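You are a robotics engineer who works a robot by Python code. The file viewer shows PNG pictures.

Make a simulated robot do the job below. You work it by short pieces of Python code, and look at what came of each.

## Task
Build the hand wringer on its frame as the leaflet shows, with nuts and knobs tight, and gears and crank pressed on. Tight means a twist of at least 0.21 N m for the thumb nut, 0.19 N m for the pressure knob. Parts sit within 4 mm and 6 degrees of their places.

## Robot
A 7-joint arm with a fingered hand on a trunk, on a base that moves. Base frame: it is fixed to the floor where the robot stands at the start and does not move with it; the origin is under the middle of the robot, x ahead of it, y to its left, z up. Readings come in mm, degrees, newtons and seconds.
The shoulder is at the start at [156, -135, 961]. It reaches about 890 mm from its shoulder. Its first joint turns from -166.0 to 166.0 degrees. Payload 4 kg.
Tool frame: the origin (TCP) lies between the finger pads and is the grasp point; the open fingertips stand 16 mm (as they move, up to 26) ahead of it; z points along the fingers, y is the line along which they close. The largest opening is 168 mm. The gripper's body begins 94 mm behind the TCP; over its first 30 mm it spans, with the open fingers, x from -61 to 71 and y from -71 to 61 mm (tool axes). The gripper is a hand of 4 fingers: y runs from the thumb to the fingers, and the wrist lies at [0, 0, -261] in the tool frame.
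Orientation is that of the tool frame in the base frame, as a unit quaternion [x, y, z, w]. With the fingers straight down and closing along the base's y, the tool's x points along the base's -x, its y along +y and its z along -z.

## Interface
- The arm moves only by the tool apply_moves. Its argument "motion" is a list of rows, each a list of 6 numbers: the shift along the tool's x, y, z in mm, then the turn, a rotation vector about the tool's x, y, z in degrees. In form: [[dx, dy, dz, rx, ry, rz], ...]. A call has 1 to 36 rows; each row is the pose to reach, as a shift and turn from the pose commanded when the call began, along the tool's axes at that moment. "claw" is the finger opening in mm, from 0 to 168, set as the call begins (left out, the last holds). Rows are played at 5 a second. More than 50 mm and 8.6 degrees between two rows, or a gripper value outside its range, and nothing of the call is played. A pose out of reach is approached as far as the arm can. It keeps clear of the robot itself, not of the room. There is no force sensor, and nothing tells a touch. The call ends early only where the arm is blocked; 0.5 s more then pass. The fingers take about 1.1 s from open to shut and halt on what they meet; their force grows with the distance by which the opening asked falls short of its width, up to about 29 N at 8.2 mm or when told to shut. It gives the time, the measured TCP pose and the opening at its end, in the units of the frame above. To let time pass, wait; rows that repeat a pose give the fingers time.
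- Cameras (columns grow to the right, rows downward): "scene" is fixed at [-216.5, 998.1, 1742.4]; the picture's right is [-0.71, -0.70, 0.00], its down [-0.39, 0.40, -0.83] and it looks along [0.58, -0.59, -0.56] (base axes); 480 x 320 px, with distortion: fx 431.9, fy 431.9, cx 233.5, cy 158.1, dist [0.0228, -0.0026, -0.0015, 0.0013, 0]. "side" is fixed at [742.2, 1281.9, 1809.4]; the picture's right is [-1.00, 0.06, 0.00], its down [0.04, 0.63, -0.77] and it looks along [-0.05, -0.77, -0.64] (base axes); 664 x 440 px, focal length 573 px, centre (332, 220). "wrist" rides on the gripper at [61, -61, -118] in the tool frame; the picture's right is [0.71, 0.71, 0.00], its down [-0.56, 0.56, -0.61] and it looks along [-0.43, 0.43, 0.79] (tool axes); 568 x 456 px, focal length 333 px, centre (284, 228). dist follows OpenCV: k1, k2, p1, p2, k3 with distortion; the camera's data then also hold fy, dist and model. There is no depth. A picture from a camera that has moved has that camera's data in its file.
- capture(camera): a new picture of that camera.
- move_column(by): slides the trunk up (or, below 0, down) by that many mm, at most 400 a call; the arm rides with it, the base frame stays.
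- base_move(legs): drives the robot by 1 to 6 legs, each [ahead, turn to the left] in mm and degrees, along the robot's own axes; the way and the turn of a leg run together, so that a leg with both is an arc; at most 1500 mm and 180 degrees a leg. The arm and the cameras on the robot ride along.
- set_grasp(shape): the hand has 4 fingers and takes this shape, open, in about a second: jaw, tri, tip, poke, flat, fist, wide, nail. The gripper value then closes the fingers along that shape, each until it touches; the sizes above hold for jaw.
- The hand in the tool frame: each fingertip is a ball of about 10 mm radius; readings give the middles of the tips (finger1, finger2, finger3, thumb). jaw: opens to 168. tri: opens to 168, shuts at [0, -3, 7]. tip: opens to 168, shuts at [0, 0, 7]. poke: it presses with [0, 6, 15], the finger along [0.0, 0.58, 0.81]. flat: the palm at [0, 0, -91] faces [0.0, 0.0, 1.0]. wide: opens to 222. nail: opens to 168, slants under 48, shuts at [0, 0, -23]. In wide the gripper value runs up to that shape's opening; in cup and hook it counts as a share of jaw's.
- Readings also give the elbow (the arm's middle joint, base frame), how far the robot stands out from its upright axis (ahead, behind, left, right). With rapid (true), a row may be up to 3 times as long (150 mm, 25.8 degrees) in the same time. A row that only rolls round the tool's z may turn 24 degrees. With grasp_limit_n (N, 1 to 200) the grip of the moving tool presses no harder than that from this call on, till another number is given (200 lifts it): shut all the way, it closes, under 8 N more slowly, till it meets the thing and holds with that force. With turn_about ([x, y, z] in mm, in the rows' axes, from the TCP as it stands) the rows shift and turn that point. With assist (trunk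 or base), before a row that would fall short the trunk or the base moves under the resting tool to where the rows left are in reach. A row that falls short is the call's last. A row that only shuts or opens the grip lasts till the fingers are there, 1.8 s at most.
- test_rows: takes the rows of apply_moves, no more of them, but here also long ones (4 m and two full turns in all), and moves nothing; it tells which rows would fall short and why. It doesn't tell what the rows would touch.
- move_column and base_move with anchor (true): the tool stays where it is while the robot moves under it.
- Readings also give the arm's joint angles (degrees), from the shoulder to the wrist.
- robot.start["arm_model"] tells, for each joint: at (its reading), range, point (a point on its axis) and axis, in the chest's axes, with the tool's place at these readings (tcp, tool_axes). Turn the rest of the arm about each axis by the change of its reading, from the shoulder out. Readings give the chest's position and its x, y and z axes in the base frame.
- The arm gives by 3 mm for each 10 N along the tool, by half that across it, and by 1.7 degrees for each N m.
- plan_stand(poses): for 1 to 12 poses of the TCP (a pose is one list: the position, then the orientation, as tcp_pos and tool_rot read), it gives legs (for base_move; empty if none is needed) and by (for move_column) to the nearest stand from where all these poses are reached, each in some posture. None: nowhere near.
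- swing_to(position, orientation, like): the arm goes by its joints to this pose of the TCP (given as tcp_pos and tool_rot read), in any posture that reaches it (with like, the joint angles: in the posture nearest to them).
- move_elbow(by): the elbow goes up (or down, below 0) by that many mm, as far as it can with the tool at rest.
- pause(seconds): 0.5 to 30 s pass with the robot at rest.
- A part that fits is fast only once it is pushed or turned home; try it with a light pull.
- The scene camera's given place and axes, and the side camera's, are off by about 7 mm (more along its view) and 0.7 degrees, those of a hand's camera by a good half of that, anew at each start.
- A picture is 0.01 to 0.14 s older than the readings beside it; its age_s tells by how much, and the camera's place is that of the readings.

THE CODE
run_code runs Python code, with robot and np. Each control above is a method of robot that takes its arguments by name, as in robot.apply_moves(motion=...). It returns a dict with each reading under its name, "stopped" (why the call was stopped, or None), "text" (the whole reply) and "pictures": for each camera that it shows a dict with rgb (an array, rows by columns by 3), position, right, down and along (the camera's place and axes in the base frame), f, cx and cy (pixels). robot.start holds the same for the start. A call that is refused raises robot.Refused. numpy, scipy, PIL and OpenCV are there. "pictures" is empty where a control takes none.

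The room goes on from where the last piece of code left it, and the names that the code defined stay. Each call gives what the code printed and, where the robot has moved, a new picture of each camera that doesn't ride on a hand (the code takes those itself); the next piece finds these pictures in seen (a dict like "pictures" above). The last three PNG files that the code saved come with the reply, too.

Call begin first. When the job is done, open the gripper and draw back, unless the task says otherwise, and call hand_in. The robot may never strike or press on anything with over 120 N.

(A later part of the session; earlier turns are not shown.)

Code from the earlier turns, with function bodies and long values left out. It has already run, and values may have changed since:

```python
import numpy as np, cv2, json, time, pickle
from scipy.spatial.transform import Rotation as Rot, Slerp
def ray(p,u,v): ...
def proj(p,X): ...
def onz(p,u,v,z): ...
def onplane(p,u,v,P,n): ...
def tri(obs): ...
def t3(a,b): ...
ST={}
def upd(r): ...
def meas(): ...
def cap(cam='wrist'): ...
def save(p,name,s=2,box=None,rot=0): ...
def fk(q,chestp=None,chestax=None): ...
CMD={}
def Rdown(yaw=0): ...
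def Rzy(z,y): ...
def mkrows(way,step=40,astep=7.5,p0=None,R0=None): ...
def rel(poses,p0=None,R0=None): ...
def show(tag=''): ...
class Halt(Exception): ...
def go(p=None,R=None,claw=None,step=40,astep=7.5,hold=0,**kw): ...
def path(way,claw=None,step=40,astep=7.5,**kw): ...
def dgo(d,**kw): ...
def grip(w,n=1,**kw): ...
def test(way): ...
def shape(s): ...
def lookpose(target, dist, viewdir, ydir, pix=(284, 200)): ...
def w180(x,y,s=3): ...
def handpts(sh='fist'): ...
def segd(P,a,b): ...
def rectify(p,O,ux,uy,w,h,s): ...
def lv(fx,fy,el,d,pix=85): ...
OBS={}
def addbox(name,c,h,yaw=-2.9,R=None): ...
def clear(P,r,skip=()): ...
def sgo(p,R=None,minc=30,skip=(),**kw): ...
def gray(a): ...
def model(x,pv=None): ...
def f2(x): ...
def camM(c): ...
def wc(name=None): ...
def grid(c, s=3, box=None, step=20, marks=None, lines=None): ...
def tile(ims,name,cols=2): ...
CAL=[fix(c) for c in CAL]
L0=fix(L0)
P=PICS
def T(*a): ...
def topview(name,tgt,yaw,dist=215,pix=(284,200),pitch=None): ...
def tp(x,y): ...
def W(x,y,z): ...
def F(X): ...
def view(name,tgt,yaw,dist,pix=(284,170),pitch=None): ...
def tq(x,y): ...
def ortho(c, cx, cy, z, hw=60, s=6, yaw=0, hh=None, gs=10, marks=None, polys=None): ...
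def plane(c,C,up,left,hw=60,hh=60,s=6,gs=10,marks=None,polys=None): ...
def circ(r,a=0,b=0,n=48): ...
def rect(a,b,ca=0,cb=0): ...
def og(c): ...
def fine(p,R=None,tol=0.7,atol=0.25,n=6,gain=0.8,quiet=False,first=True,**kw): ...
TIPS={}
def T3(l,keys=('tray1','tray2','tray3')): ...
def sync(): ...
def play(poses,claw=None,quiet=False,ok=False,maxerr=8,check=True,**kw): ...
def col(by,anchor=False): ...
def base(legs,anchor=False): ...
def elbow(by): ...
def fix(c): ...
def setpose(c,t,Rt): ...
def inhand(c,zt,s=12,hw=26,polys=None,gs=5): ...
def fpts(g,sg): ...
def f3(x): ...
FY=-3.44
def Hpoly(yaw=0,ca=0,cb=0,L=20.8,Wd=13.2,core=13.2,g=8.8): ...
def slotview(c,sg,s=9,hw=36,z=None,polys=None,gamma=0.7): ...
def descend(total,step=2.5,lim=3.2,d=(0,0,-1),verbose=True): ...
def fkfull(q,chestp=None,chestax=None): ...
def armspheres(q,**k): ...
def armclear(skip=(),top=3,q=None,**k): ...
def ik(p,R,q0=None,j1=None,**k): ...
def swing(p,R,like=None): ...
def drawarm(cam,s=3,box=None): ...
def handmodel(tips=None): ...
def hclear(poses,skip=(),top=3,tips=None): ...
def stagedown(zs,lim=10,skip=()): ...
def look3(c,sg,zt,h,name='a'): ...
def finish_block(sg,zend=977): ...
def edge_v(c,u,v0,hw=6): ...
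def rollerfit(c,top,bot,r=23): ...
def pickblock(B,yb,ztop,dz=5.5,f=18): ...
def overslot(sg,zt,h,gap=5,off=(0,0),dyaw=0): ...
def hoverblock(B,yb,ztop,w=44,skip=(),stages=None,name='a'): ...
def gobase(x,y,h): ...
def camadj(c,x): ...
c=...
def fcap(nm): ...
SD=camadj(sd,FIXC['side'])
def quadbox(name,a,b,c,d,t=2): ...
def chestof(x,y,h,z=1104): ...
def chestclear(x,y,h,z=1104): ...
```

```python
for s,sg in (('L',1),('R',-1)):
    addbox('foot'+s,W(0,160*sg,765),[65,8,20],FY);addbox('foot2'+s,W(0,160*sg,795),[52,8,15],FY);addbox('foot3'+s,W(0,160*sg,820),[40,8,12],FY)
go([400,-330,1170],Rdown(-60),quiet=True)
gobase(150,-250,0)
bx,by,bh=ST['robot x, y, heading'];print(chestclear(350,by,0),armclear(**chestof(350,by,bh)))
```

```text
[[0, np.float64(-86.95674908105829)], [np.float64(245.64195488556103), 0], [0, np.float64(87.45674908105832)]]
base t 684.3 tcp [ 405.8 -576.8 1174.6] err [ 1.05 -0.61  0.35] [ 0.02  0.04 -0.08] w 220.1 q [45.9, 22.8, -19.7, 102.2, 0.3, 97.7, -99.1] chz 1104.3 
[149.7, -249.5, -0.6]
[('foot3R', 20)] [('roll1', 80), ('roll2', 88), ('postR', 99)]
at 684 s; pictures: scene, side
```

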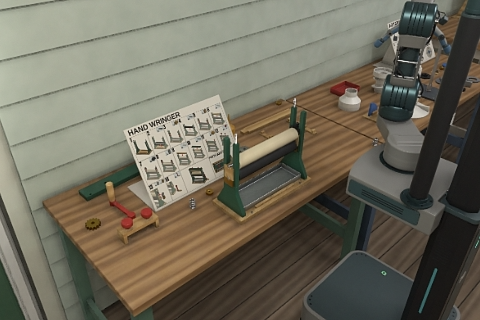

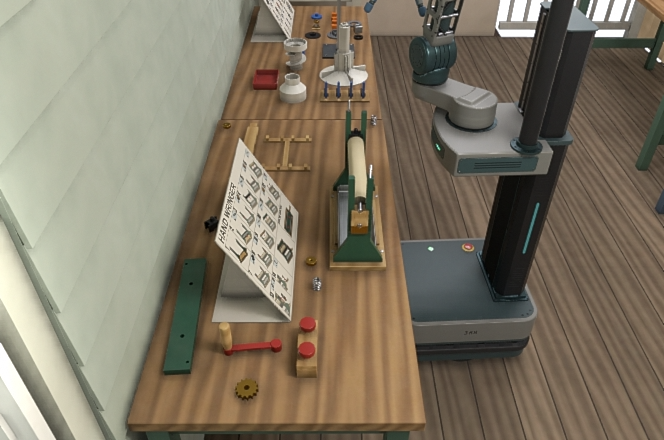

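```python
base([[150,0]])
sdp=fcap('side');scp=fcap('scene')
def chestlines():
    C=np.array(ST['chest axes']).T;p=np.array(ST['chest position']);o=[(-150,170),(150,170),(168,110),(180,0),(168,-110),(150,-170),(-150,-170)]
    return [(C@[*a,z]+p,C@[*b,z]+p) for z in(-272,-200) for a,b in zip(o,o[1:])]
tile([grid(sdp,5,(320,80,500,220),lines=chestlines()),grid(scp,5,(260,100,440,300),lines=chestlines())],'a')
```

```text
base t 686.1 tcp [ 548.1 -578.9 1174.8] err [ 0.29 -0.27  0.3 ] [-0.04 -0.05 -0.07] w 220.1 q [45.9, 22.7, -19.7, 102.2, 0.4, 97.7, -99.2] chz 1102.7 
[297.7, -245.2, -0.5]
at 686 s; pictures: scene, side, a.png
```

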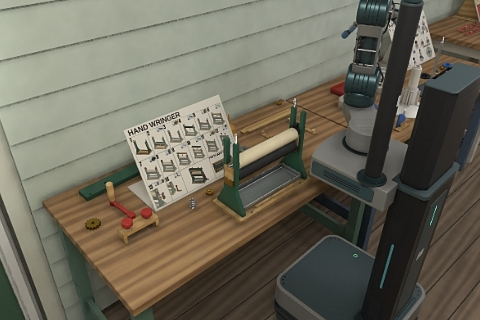

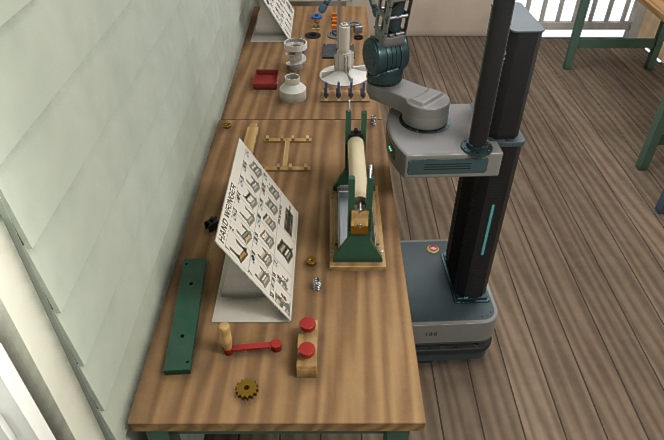

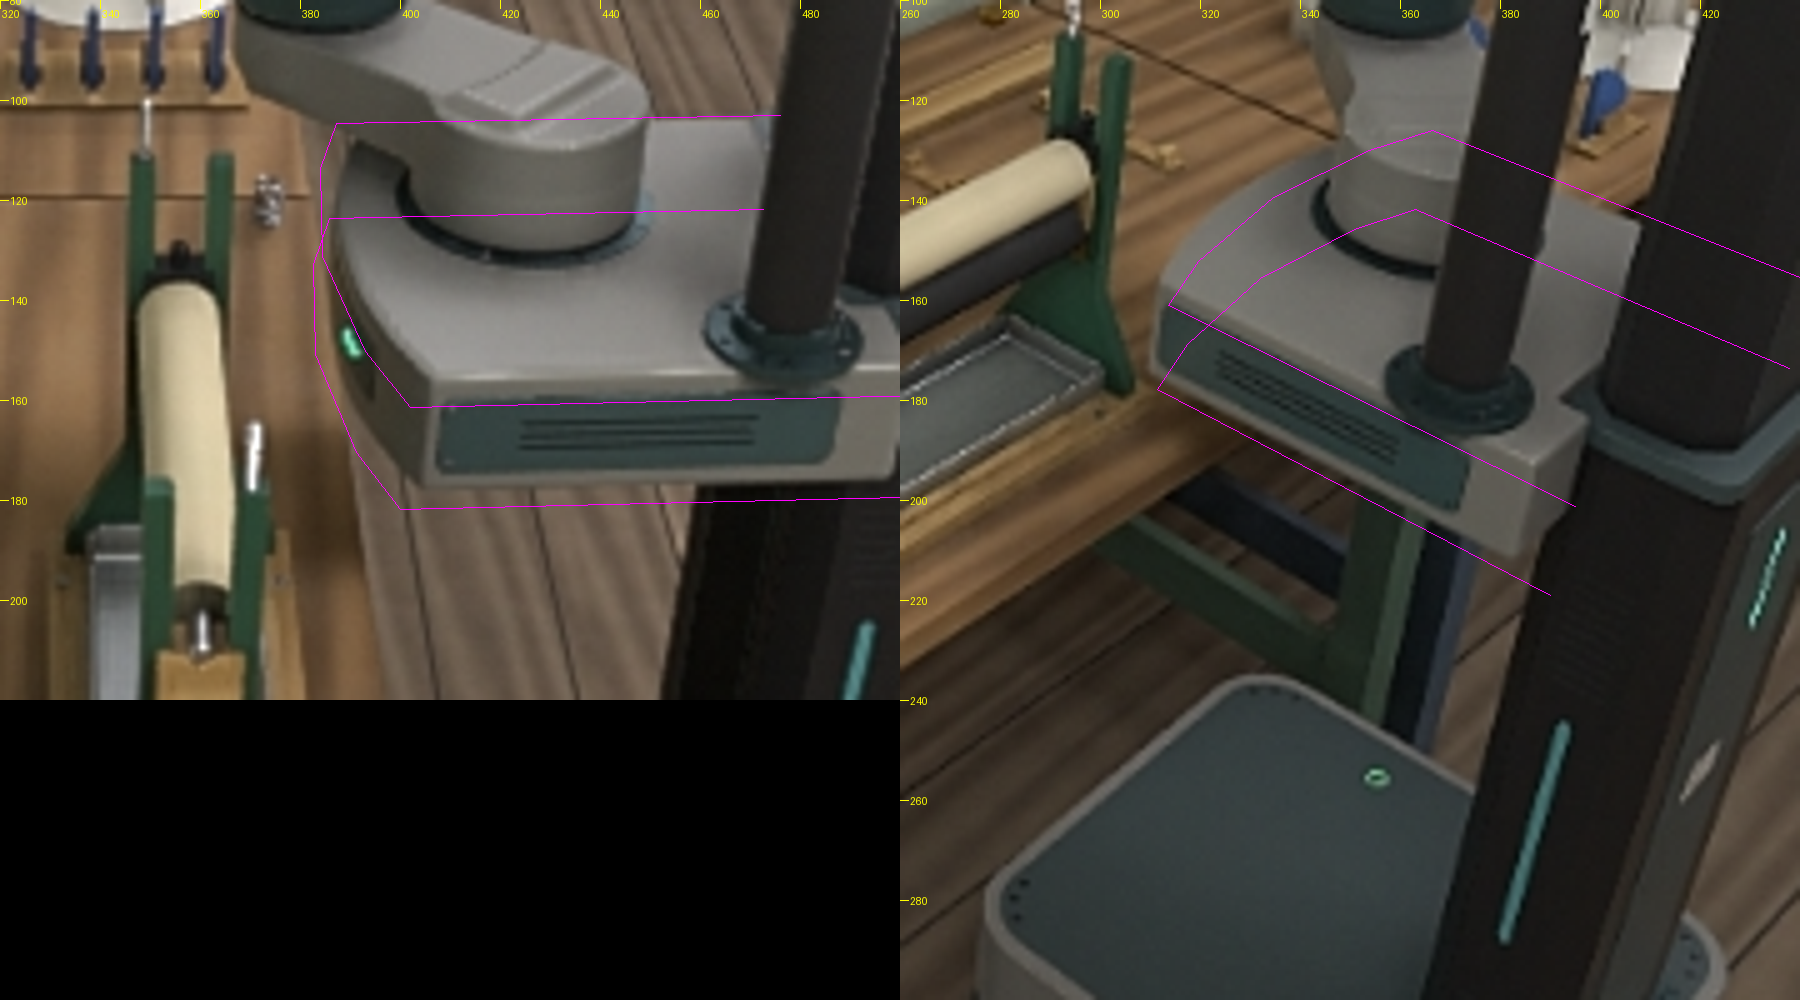

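```python
base([[50,0]]);print(chestclear(*ST['robot x, y, heading']))
def cgo(p,R=None,lim=20,seg=70,skip=(),hl=12,step=35,verbose=True,**kw):
    R=CMD['R'] if R is None else R
    for pp,RR in mkrows([(np.array(p,float),R)],seg,20):
        q,e=ik(pp,RR);a=armclear(q=q,skip=skip);h=hclear(mkrows([(pp,RR)],10,3),skip=skip)
        if a[0][1]<lim or h[0][1]<hl: raise Halt(str((pp,q,a,h)))
        go(pp,RR,step=step,quiet=True,**kw)
        if verbose: print(meas()[0],ST['joint angles'],armclear(top=1,skip=skip),h[0])
shape('fist')
cgo([800,-400,1130],Rdown(0),seg=150)
cgo([960,-150,1060],Rdown(35),seg=100)
c=wc('k1');tile([grid(dict(c,rgb=(255*(c['rgb']/255)**.7).astype(np.uint8)),2,step=50)],'a',1)
```

```text
base t 687.0 tcp [ 594.5 -579.8 1175.8] err [-1.88 -0.3   1.3 ] [-0.05 -0.06 -0.05] w 220.1 q [45.9, 22.8, -19.7, 102.2, 0.3, 97.7, -99.1] chz 1103.2 
[347.5, -250.3, -0.6]
[('foot3R', 21)]
[ 648.2 -532.4 1162.6] [38.5, 18.5, -22.6, 106.8, -2.3, 95.8, -100.0] [('roll1', 76)] ('nb', 185)
[ 697.8 -488.9 1152.4] [31.4, 11.6, -22.5, 109.1, 3.1, 93.7, -106.5] [('roll1', 65)] ('nb', 220)
[ 749.4 -445.1 1142. ] [24.7, 6.1, -19.4, 108.7, 2.2, 90.7, -108.9] [('roll1', 52)] ('wall', 246)
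[ 798.8 -398.8 1131.6] [19.3, 0.9, -14.4, 106.4, 0.7, 88.2, -111.8] [('roll1', 42)] ('wall', 198)
[ 839.2 -337.3 1113.4] [12.5, -2.6, -10.1, 105.8, -1.0, 84.3, -108.4] [('roll1', 30)] ('wall', 163)
Traceback (most recent call last):
  File "code88", line 12, in <module>
    cgo([960,-150,1060],Rdown(35),seg=100)
    ~~~^^^^^^^^^^^^^^^^^^^^^^^^^^^^^^^^^^^
  File "code88", line 7, in cgo
    if a[0][1]<lim or h[0][1]<hl: raise Halt(str((pp,q,a,h)))
                                  ^^^^^^^^^^^^^^^^^^^^^^^^^^^
Halt: (array([ 880., -275., 1095.]), array([   6.32,   -6.2 ,   -3.04,  102.23,    0.1 ,   80.82, -108.49]), [('roll1', 16), ('roll2', 25), ('studR', 25)], [('wall', 129), ('leaf', 193), ('leafback', 194)])
at 694 s; pictures: scene, side
```

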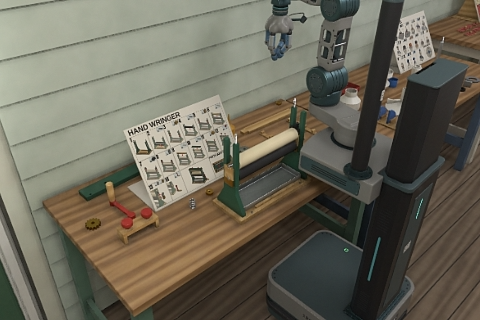

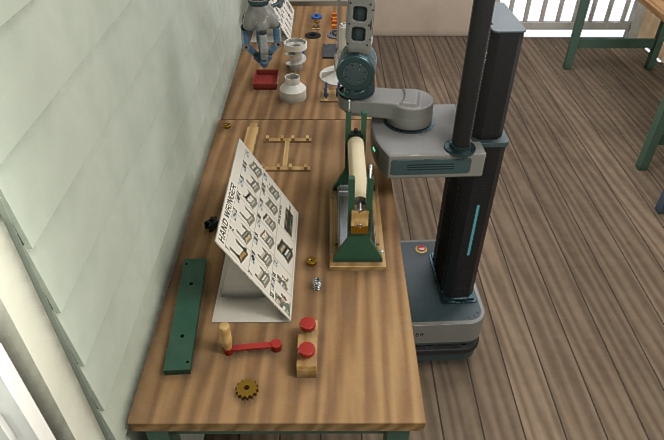

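```python
addbox('roll1',W(0,0,889),[23,146,23],FY);addbox('roll2',W(0,0,936),[23,146,23],FY);addbox('j1',W(0,-185,889),[7,22,7],FY);addbox('j2',W(0,-180,936),[7,12,7],FY)
def swingq(p,R,j1,lim=20,hl=15,skip=()):
    q,e=ik(np.array(p,float),R,j1=j1);q0=np.array(ST['joint angles'])
    if e>1: raise Halt('ik %s %s'%(q,e))
    wa=1e9;wh=1e9
    for s in np.linspace(0,1,15):
        qq=q0+(q-q0)*s;J,A,t,TR=fkfull(qq);a=armclear(q=qq,skip=skip)[0];h=hclear([(t,Rot.from_matrix(TR))],skip=skip)[0]
        if a[1]<wa: wa=a[1];na=a
        if h[1]<wh: wh=h[1];nh=h
    print('plan',q.round(),na,nh)
    if wa<lim or wh<hl: raise Halt('clearance')
    swing(p,R,q);print(armclear(skip=skip))
swingq([850,-320,1110],Rdown(10),35)
```

```text
plan [ 35. -41.  -3.  99.   0.  84. -95.] ('j1', 35) ('wall', 152)
swing t 696.0 tcp [ 849.9 -319.8 1110.9] err [-0.1  0.2  0.9] [-0.24  0.09 -0.13] w 0.0 q [34.1, -39.8, -2.9, 99.3, 1.4, 83.8, -96.2] chz 1101.7 
[('j1', 77), ('j2', 82), ('postR', 90)]
at 696 s; pictures: scene, side
```

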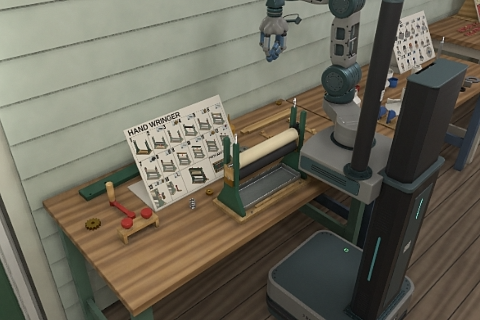

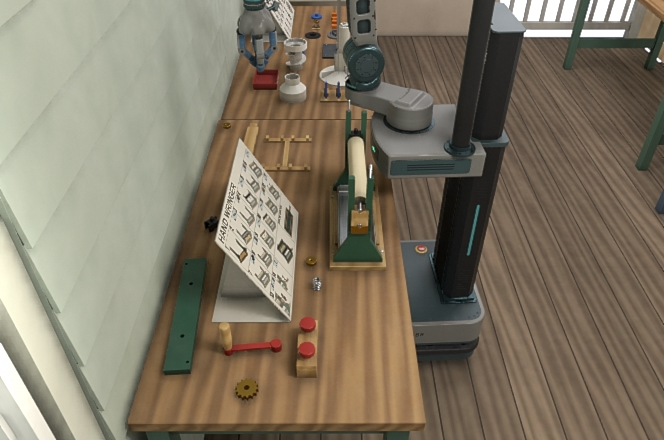

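```python
swingq([975,-130,1030],Rdown(35),25);wc('k1')
swingq([985,-60,980],Rdown(60),22);wc('k2')
def gm(c,g=.7): return dict(c,rgb=(255*(c['rgb']/255)**g).astype(np.uint8))
tile([grid(gm(P[k]),1.7,step=50) for k in('k1','k2')],'a',2)
```

```text
plan [  25.  -50.   33.   66.   -0.   81. -100.] ('wall', 58) ('wall', 50)
swing t 697.8 tcp [ 975.  -129.1 1030.4] err [0.  0.9 0.4] [-0.03  0.11 -0.08] w 0.0 q [21.8, -46.3, 31.7, 68.9, 0.3, 79.6, -101.5] chz 1105.0 
[('j1', 56), ('wall', 57), ('j2', 59)]
plan [  22.  -53.   44.   58.    0.   78. -119.] ('wall', 51) ('leafback', 24)
swing t 698.9 tcp [985.5 -59.7 980.1] err [0.5  0.42 0.1 ] [-0.06  0.1   0.01] w 0.0 q [20.0, -50.9, 43.5, 59.5, -0.2, 77.2, -119.5] chz 1105.0 
[('wall', 49), ('j1', 52), ('j2', 55)]
at 699 s; pictures: scene, side, a.png
```

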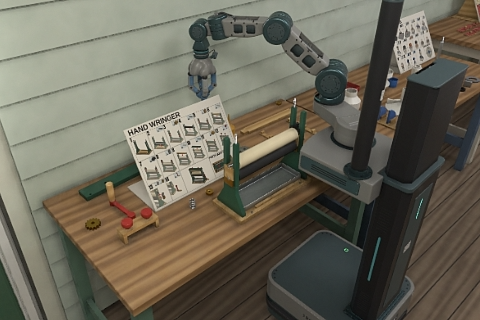

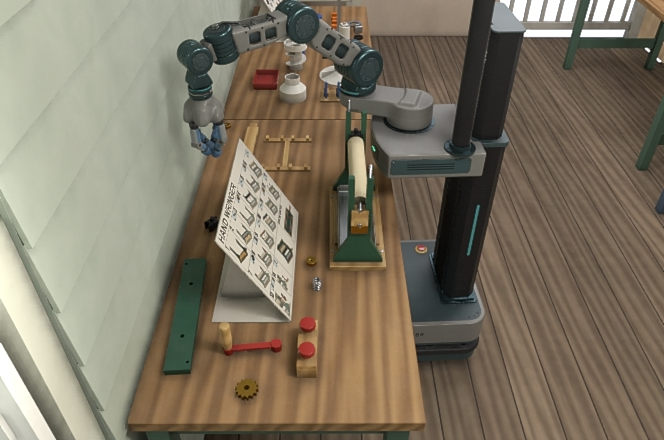

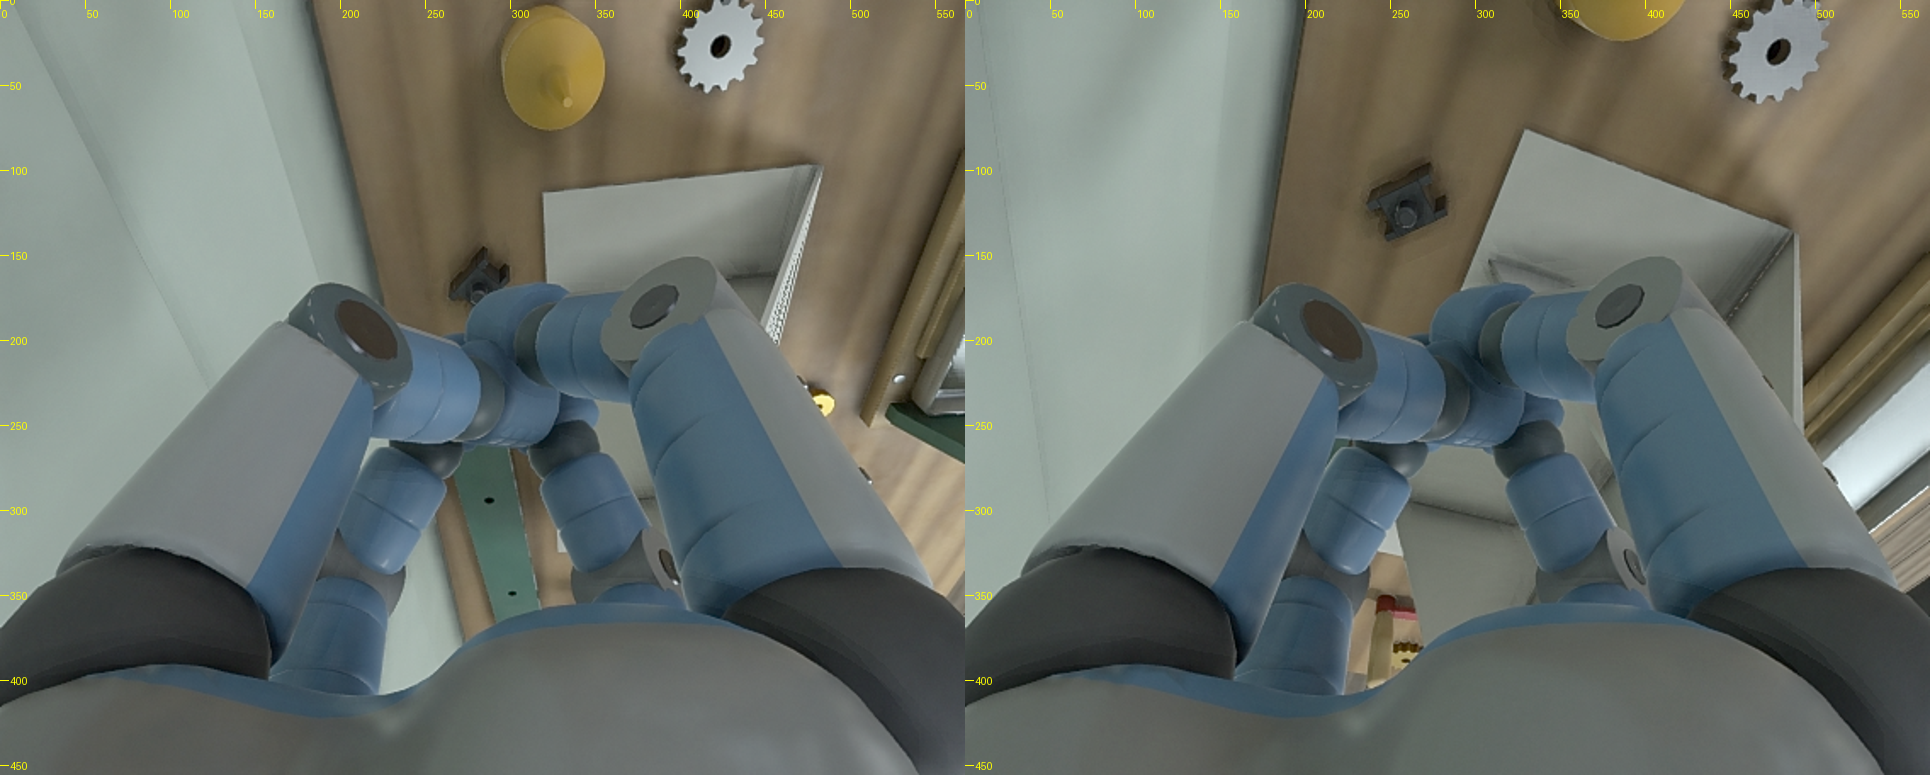

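```python
K=('k1','k2')
print('peg',T3([(478,297),(1407,216)],K),'plate corner',T3([(544,192),(1525,129)],K),'leaf BR',T3([(822,166),(1797,233)],K),'gear',T3([(720,46),(1778,52)],K))
print('table edge',[onz(P['k2'],*tq(*u),737.7) for u in((1305,5),(1263,305))],'oil base/top',onz(P['k1'],*tq(553,70),800),tri([(P['k1'],*tq(567,102)),(P['b1'],735/2,655/2)]))
B=onz(P['k2'],*tq(1407,208),763.7)[:2];print(B)
tile([ortho(dict(P[k],gamma=.6),*B,763.7,32,9,38,32,gs=5,polys=[Hpoly()]) for k in K],'a',2)
# wall: lap lines in the earlier leaflet pictures
print('wall line',[onplane(L0,*w180(*u),[1090,0,0],[1,-0.063,0]) for u in ((370,422),(1320,458))],[onplane(CAL[0],u,v,[1090,0,0],[1,-0.063,0]) for u,v in()])
tile([grid(P['o1'],3,(100,260,470,420)),grid(SD,4,(90,100,260,420))],'b',2)
```

```text
peg (array([1000.78,  -17.77,  784.68]), [0.19, 0.19]) plate corner (array([944.45, -70.21, 741.07]), [0.04, 0.04]) leaf BR (array([755.94, -58.97, 747.51]), [0.19, 0.19]) gear (array([ 831.55, -143.66,  752.22]), [0.27, 0.27])
table edge [array([1076.92,  -96.38,  737.7 ]), array([1085.57,   93.15,  737.7 ])] oil base/top [ 935.32 -155.64  800.  ] (array([ 935.68, -154.94,  873.96]), [0.67, 0.67])
[1001.28  -14.22]
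wall line [array([1116.85,  426.17,  979.71]), array([1082.57, -117.91,  981.23])] []
too big (2220, 1280)
at 699 s; pictures: a.png
```

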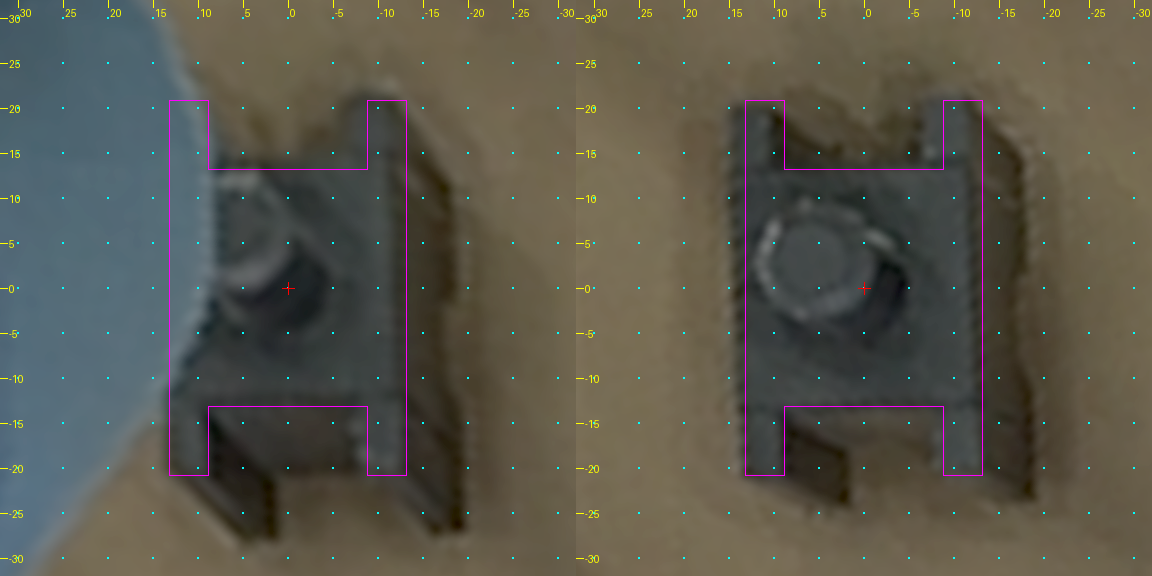

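```python
OBS.pop('leafback');addbox('leaffoot',[860,140,739],[98,212,3],-3.8);addbox('oil',[935.5,-155,775],[29,29,40]);addbox('oil2',[935.5,-155,845],[7,7,32])
addbox('wall',[1188,0,1200],[100,2000,1200],-3.6)
B=np.array([1000.6,-13.4]);yb=39.5
for tilt,az in [(0,0),(8,-90),(12,-90),(16,-90),(12,-70),(12,-110)]:
    ax=np.cross([0,0,1],[np.cos(np.radians(az)),np.sin(np.radians(az)),0]);R=Rot.from_rotvec(ax*np.radians(tilt))*Rdown(yb)
    p=np.array([*B,755])-R.apply([0,0,6.5])
    for j1 in (12,20,28):
        q,e=ik(p,R,j1=j1);print(tilt,az,j1,q.round(),round(e,1),armclear(q=q),hclear([(p,R)],tips=TIPS['jaw',60],skip=('table',)))
```

```text
0 0 12 [ 12. -45.  70.  56.  -0.  54. -97.] 0.0 [('leaf', 9), ('wall', 31), ('j1', 34)] [('leaffoot', 16), ('wall', 20), ('oil2', 50)]
0 0 20 [ 20. -55.  76.  44.  -0.  60. -96.] 0.0 [('leaf', 3), ('wall', 31), ('j1', 52)] [('leaffoot', 16), ('wall', 20), ('oil2', 50)]
0 0 28 [ 27. -63.  91.  15.  -0.  74. -95.] 0.0 [('leaf', -11), ('wall', 31), ('studR', 60)] [('leaffoot', 16), ('wall', 20), ('oil2', 50)]
8 -90 12 [ 12. -40.  66.  65. -10.  45. -95.] 0.0 [('leaf', 20), ('wall', 29), ('j1', 34)] [('leaffoot', 15), ('wall', 19), ('oil2', 39)]
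8 -90 20 [ 20. -49.  70.  56. -11.  49. -92.] 0.0 [('leaf', 17), ('wall', 28), ('j1', 52)] [('leaffoot', 15), ('wall', 19), ('oil2', 39)]
8 -90 28 [ 28. -59.  77.  43. -12.  56. -89.] 0.0 [('leaf', 13), ('wall', 27), ('j1', 67)] [('leaffoot', 15), ('wall', 19), ('oil2', 39)]
12 -90 12 [ 12. -37.  65.  68. -15.  41. -95.] 0.0 [('wall', 27), ('leaf', 29), ('j1', 34)] [('leaffoot', 14), ('wall', 19), ('oil2', 35)]
12 -90 20 [ 20. -47.  69.  60. -15.  45. -92.] 0.0 [('wall', 27), ('leaf', 28), ('j1', 52)] [('leaffoot', 14), ('wall', 19), ('oil2', 35)]
12 -90 28 [ 28. -56.  74.  49. -17.  50. -88.] 0.0 [('wall', 26), ('leaf', 27), ('j1', 67)] [('leaffoot', 14), ('wall', 19), ('oil2', 35)]
16 -90 12 [ 12. -34.  64.  71. -19.  37. -95.] 0.0 [('wall', 26), ('j1', 34), ('j2', 37)] [('leaffoot', 13), ('wall', 19), ('oil', 32)]
16 -90 20 [ 20. -44.  68.  64. -19.  40. -92.] 0.0 [('wall', 26), ('leaf', 41), ('j1', 52)] [('leaffoot', 13), ('wall', 19), ('oil', 32)]
16 -90 28 [ 28. -54.  73.  53. -21.  45. -88.] 0.0 [('wall', 25), ('leaf', 41), ('j1', 67)] [('leaffoot', 13), ('wall', 19), ('oil', 32)]
12 -70 12 [ 12. -36.  70.  59. -19.  50. -92.] 0.0 [('wall', 8), ('j1', 34), ('j2', 37)] [('leaffoot', 15), ('wall', 15), ('oil', 44)]
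12 -70 20 [ 20. -46.  75.  48. -21.  54. -87.] 0.0 [('wall', 7), ('leaf', 38), ('j1', 52)] [('leaffoot', 15), ('wall', 15), ('oil', 44)]
12 -70 28 [ 27. -53.  88.  23. -30.  65. -77.] 0.0 [('wall', 6), ('leaf', 43), ('j1', 66)] [('leaffoot', 15), ('wall', 15), ('oil', 44)]
12 -110 12 [ 12. -39.  61.  75. -10.  34. -97.] 0.0 [('leaf', 20), ('j1', 34), ('j2', 37)] [('leaffoot', 14), ('wall', 23), ('oil2', 28)]
12 -110 20 [ 20. -49.  65.  68. -10.  38. -94.] 0.0 [('leaf', 18), ('wall', 46), ('j1', 52)] [('leaffoot', 14), ('wall', 23), ('oil2', 28)]
12 -110 28 [ 28. -59.  69.  59. -10.  42. -92.] 0.0 [('leaf', 15), ('wall', 46), ('j1', 67)] [('leaffoot', 14), ('wall', 23), ('oil2', 28)]
at 699 s; pictures: none, as the robot has not moved
```

```python
swingq([900,-250,1100],Rdown(39.5),28)
shape('jaw');grip(58,3,quiet=True)
Rk=Rot.from_euler('x',10,degrees=True)*Rdown(yb);pk_=np.array([*B,756.8])-Rk.apply([0,0,6.5]);print(pk_,Rk.apply([0,0,-261]))
swingq([985,-40,1060],Rk,26)
swingq(pk_+[-5,-5,190],Rk,26,hl=10)
swingq(pk_+[0,0,60],Rk,24,hl=10)
c=wc('k3');tile([ortho(dict(c,gamma=.6),*B,763.7,32,9,yb,32,gs=5,polys=[Hpoly()]),grid(gm(c),1.3,step=50)],'a',2)
```

```text
plan [  28.  -41.    7.   90.   -0.   83. -117.] ('wall', 42) ('leaf', 27)
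swing t 700.7 tcp [ 900.7 -250.2 1101. ] err [ 0.7 -0.2  1. ] [ 0.19 -0.18 -0.08] w 0.0 q [27.9, -41.1, 7.4, 89.3, -1.0, 83.2, -116.1] chz 1102.6 
[('j1', 67), ('j2', 72), ('blkR', 83)]
[1000.6   -14.53  763.2 ] [  0.   -45.32 257.03]
Traceback (most recent call last):
  File "code93", line 5, in <module>
    swingq([985,-40,1060],Rk,26)
    ~~~~~~^^^^^^^^^^^^^^^^^^^^^^
  File "code89", line 5, in swingq
    if e>1: raise Halt('ik %s %s'%(q,e))
            ^^^^^^^^^^^^^^^^^^^^^^^^^^^^
Halt: ik [  2.29 -17.84  36.58  56.43 -56.34  78.57 -58.56] 5.143645278199492
at 704 s; pictures: scene, side
```

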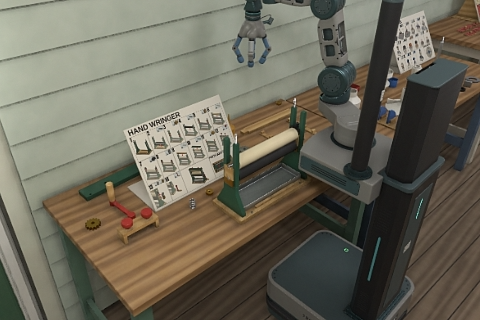

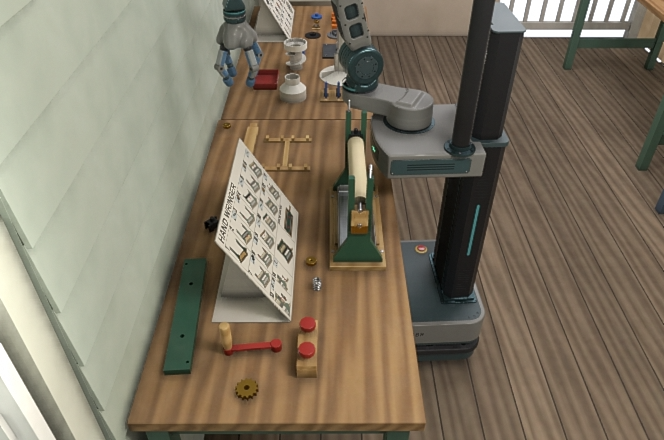

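```python
swingq([990,-90,1000],Rdown(yb),26)
swingq([995,-45,900],Rot.from_euler('x',5,degrees=True)*Rdown(yb),25,hl=10)
swingq(pk_+[0,-3,50],Rk,23,hl=10)
c=wc('k3');tile([ortho(dict(c,gamma=.6),*B,763.7,32,9,yb,32,gs=5,polys=[Hpoly()]),grid(gm(c),1.3,step=50)],'a',2)
```

```text
plan [  26.  -55.   44.   54.   -0.   82. -101.] ('wall', 38) ('wall', 27)
swing t 705.7 tcp [989.8 -90.2 999. ] err [-0.2 -0.2 -1. ] [ 0.15 -0.07  0.13] w 57.8 q [24.3, -52.7, 42.5, 57.2, -0.2, 80.3, -101.7] chz 1103.3 
[('wall', 37), ('j1', 60), ('j2', 64)]
plan [ 25. -54.  53.  59. -11.  65. -91.] ('wall', 32) ('wall', 21)
swing t 706.7 tcp [995.7 -45.2 901.2] err [ 0.7 -0.2  1.2] [-0.25 -0.01  0.27] w 57.8 q [25.2, -54.4, 53.2, 58.6, -10.2, 65.6, -91.8] chz 1103.9 
[('wall', 32), ('j1', 62), ('j2', 66)]
plan [ 23. -51.  64.  58. -15.  53. -90.] ('wall', 27) ('wall', 20)
swing t 707.8 tcp [1001.6  -18.4  814.5] err [ 1.1  -0.77  1.31] [-0.14  0.01  0.03] w 57.8 q [23.0, -51.4, 63.6, 58.0, -14.6, 52.8, -89.7] chz 1103.9 
[('wall', 27), ('leaf', 54), ('j1', 58)]
at 708 s; pictures: scene, side, a.png
```

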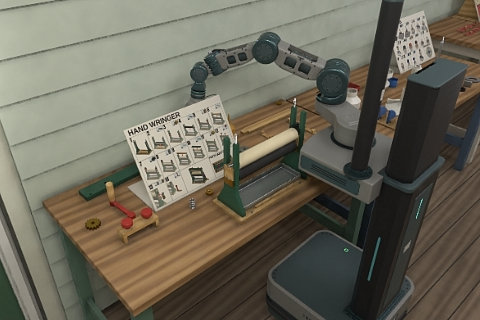

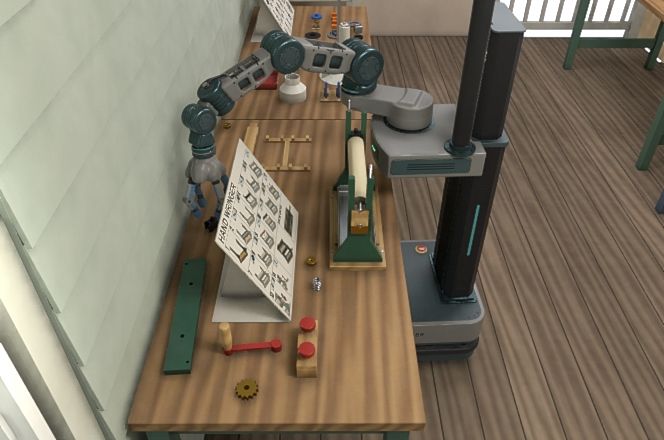

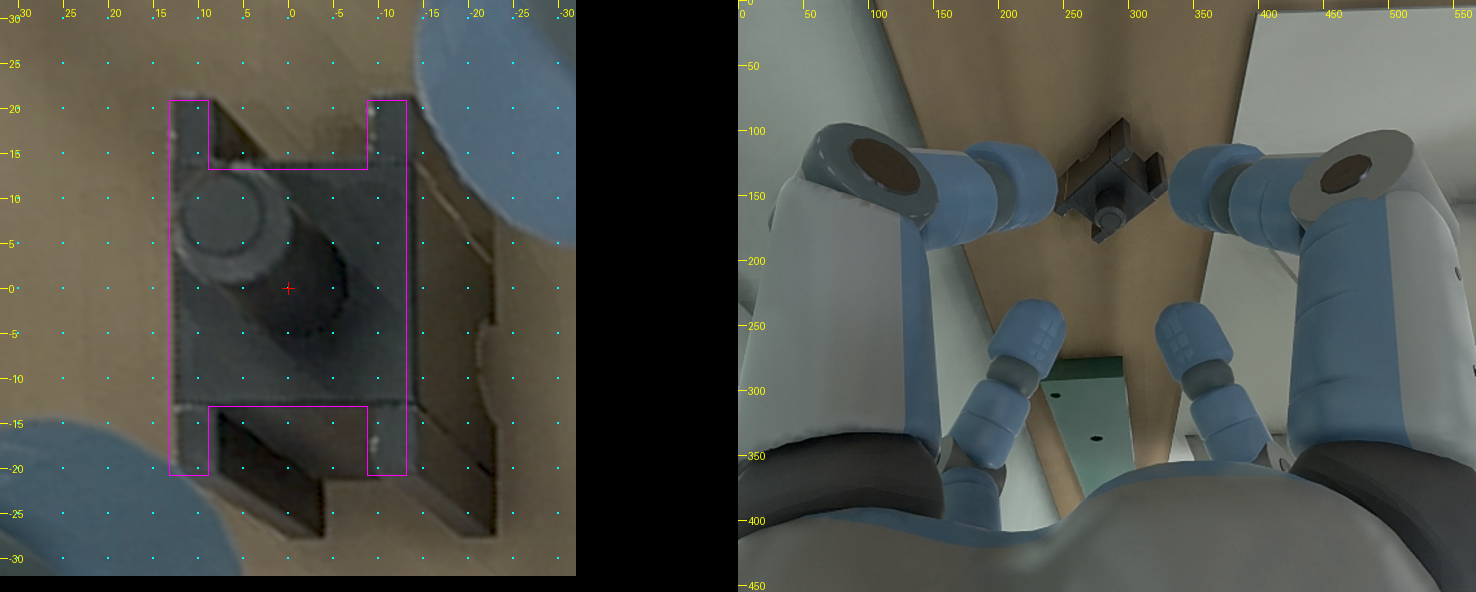

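```python
import glob
import inspect
print(pk_,CMD['p'],(CMD['R']*Rk.inv()).magnitude())
print(hclear([(pk_,Rk)]))
go(pk_+[0,-1,25],Rk,step=10,quiet=True)
print(armclear())
go(pk_+[0,0,8],Rk,step=6,quiet=True)
go(pk_,Rk,step=4,hold=1)
c=wc('k1')
tile([ortho(dict(c,gamma=0.7),1000.6,-13.4,763.7,30,10,39.5,30,gs=5,polys=[Hpoly(0)]),grid(gm(c),1.3,step=50)],'a',2)
```

```text
[1000.6   -14.53  763.2 ] [1000.5   -17.62  813.19] 0.0001620254444831351
[('table', 3), ('leaffoot', 16), ('wall', 20)]
[('wall', 27), ('leaf', 38), ('j1', 56)]
 t 710.6 tcp [1001.6  -14.4  762.1] err [ 1.    0.13 -1.1 ] [ 0.06 -0.14 -0.31] w 57.8 q [20.9, -49.2, 70.2, 56.3, -13.1, 48.1, -91.6] chz 1103.9
at 711 s; pictures: scene, side, a.png
```

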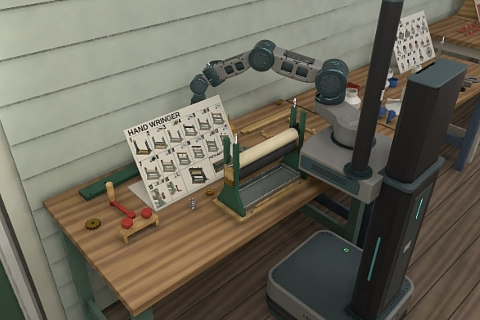

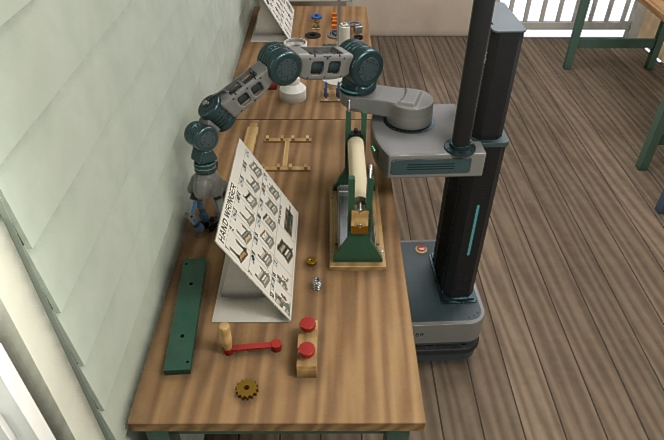

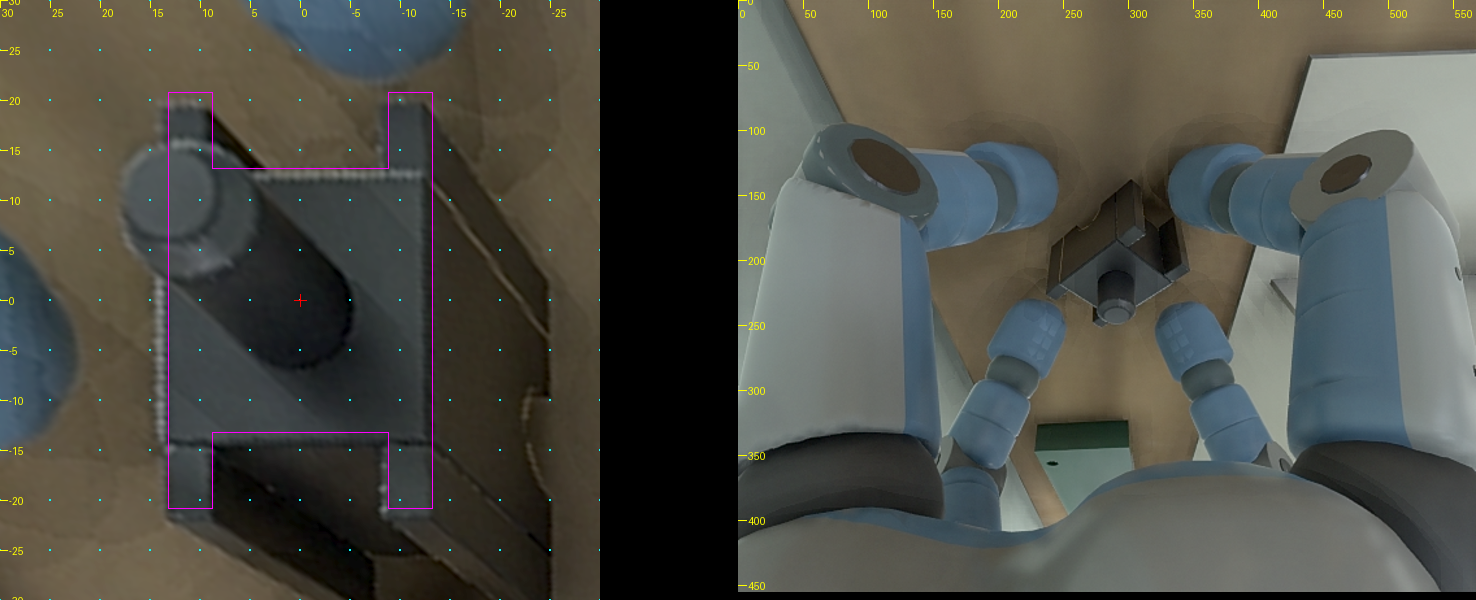

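```python
grip(0,3,grasp_limit_n=15,quiet=True);print(ST['grip_width'],ST['fingertips'])
c=wc('k2')
go(pk_+[0,-1,20],Rk,step=7,hold=1)
c2=wc('k3');print(ST['fingertips'])
tile([grid(gm(c),1.5,step=50),grid(gm(c2),1.5,step=50)],'a',2)
```

```text
25.1 [[20.6, 0.4, 7.0], [-0.4, 19.9, 7.0], [-20.6, 0.1, 5.1], [0.4, -19.5, 5.1]]
 t 714.0 tcp [1002.2  -16.2  784.6] err [ 1.6  -0.67  1.4 ] [-0.05 -0.2  -0.1 ] w 25.1 q [21.7, -50.0, 67.1, 57.7, -13.6, 49.7, -91.0] chz 1103.9 
[[20.6, 0.4, 7.0], [-0.4, 19.9, 7.0], [-20.6, 0.1, 5.1], [0.4, -19.5, 5.1]]
at 714 s; pictures: scene, side, a.png
```

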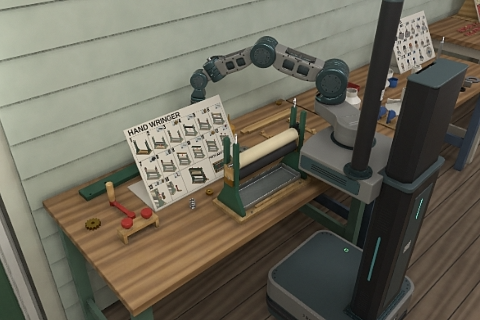

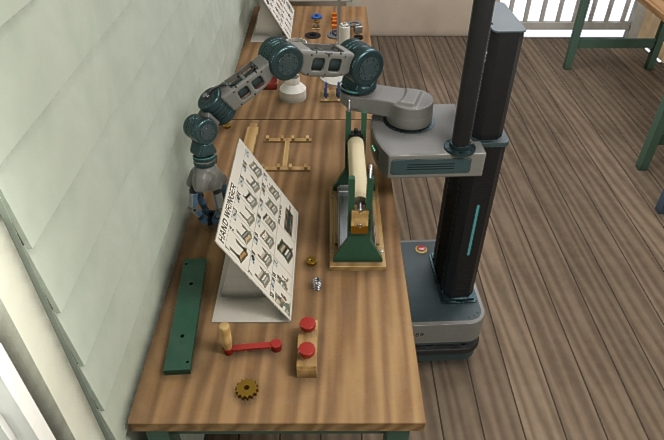

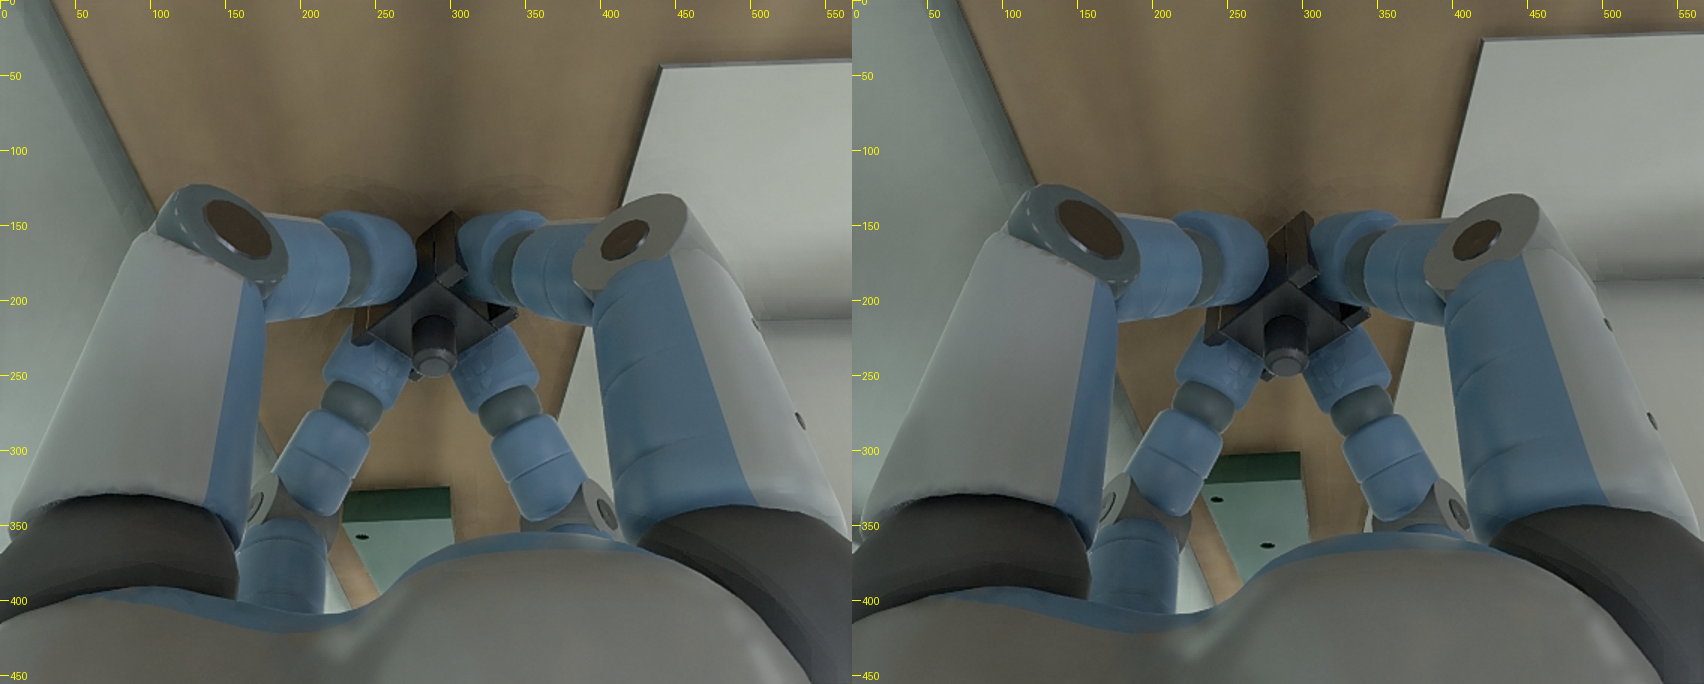

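```python
go(pk_+[0,-3,50],Rk,step=15,quiet=True);print(armclear(),ST['joint angles'])
R5=Rot.from_euler('x',5,degrees=True)*Rdown(39.5)
swingq([995,-45,900],R5,25)
swingq([990,-90,1000],Rdown(39.5),26)
swingq([900,-250,1100],Rdown(39.5),28)
c=wc('k4');print(ST['fingertips'])
tile([grid(gm(c),1.5,step=50),inhand(gm(c),-1,polys=[Hpoly(0)])],'a',2)
```

```text
[('wall', 26), ('leaf', 55), ('j1', 56)] [22.0, -50.2, 63.3, 58.6, -14.5, 52.4, -90.0]
plan [ 25. -54.  53.  59. -11.  65. -92.] ('wall', 26) ('wall', 24)
swing t 716.0 tcp [994.9 -44.5 899. ] err [-0.1  0.5 -1. ] [ 0.04 -0.13 -0.2 ] w 25.1 q [23.4, -52.1, 51.6, 61.5, -10.2, 64.0, -92.2] chz 1103.8 
[('wall', 32), ('j1', 58), ('j2', 62)]
plan [  26.  -55.   44.   55.   -0.   81. -101.] ('wall', 32) ('wall', 28)
swing t 717.0 tcp [ 991.   -90.3 1000.1] err [ 1.  -0.3  0.1] [0.   0.   0.38] w 25.0 q [22.3, -50.5, 41.1, 58.5, 0.6, 80.4, -102.9] chz 1098.8 
[('wall', 38), ('j1', 55), ('j2', 60)]
plan [  28.  -41.    8.   88.   -0.   84. -117.] ('wall', 38) ('wall', 33)
swing t 718.8 tcp [ 900.5 -249.9 1100.9] err [0.5 0.1 0.9] [0.   0.   0.38] w 23.8 q [28.5, -42.4, 7.8, 87.8, 1.2, 84.3, -117.9] chz 1098.7 
[('j1', 66), ('j2', 72), ('blkR', 84)]
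[[20.6, 0.4, 7.0], [-0.4, 19.9, 7.0], [-19.1, 0.3, 6.6], [0.4, -19.4, 5.8]]
at 719 s; pictures: scene, side, a.png
```

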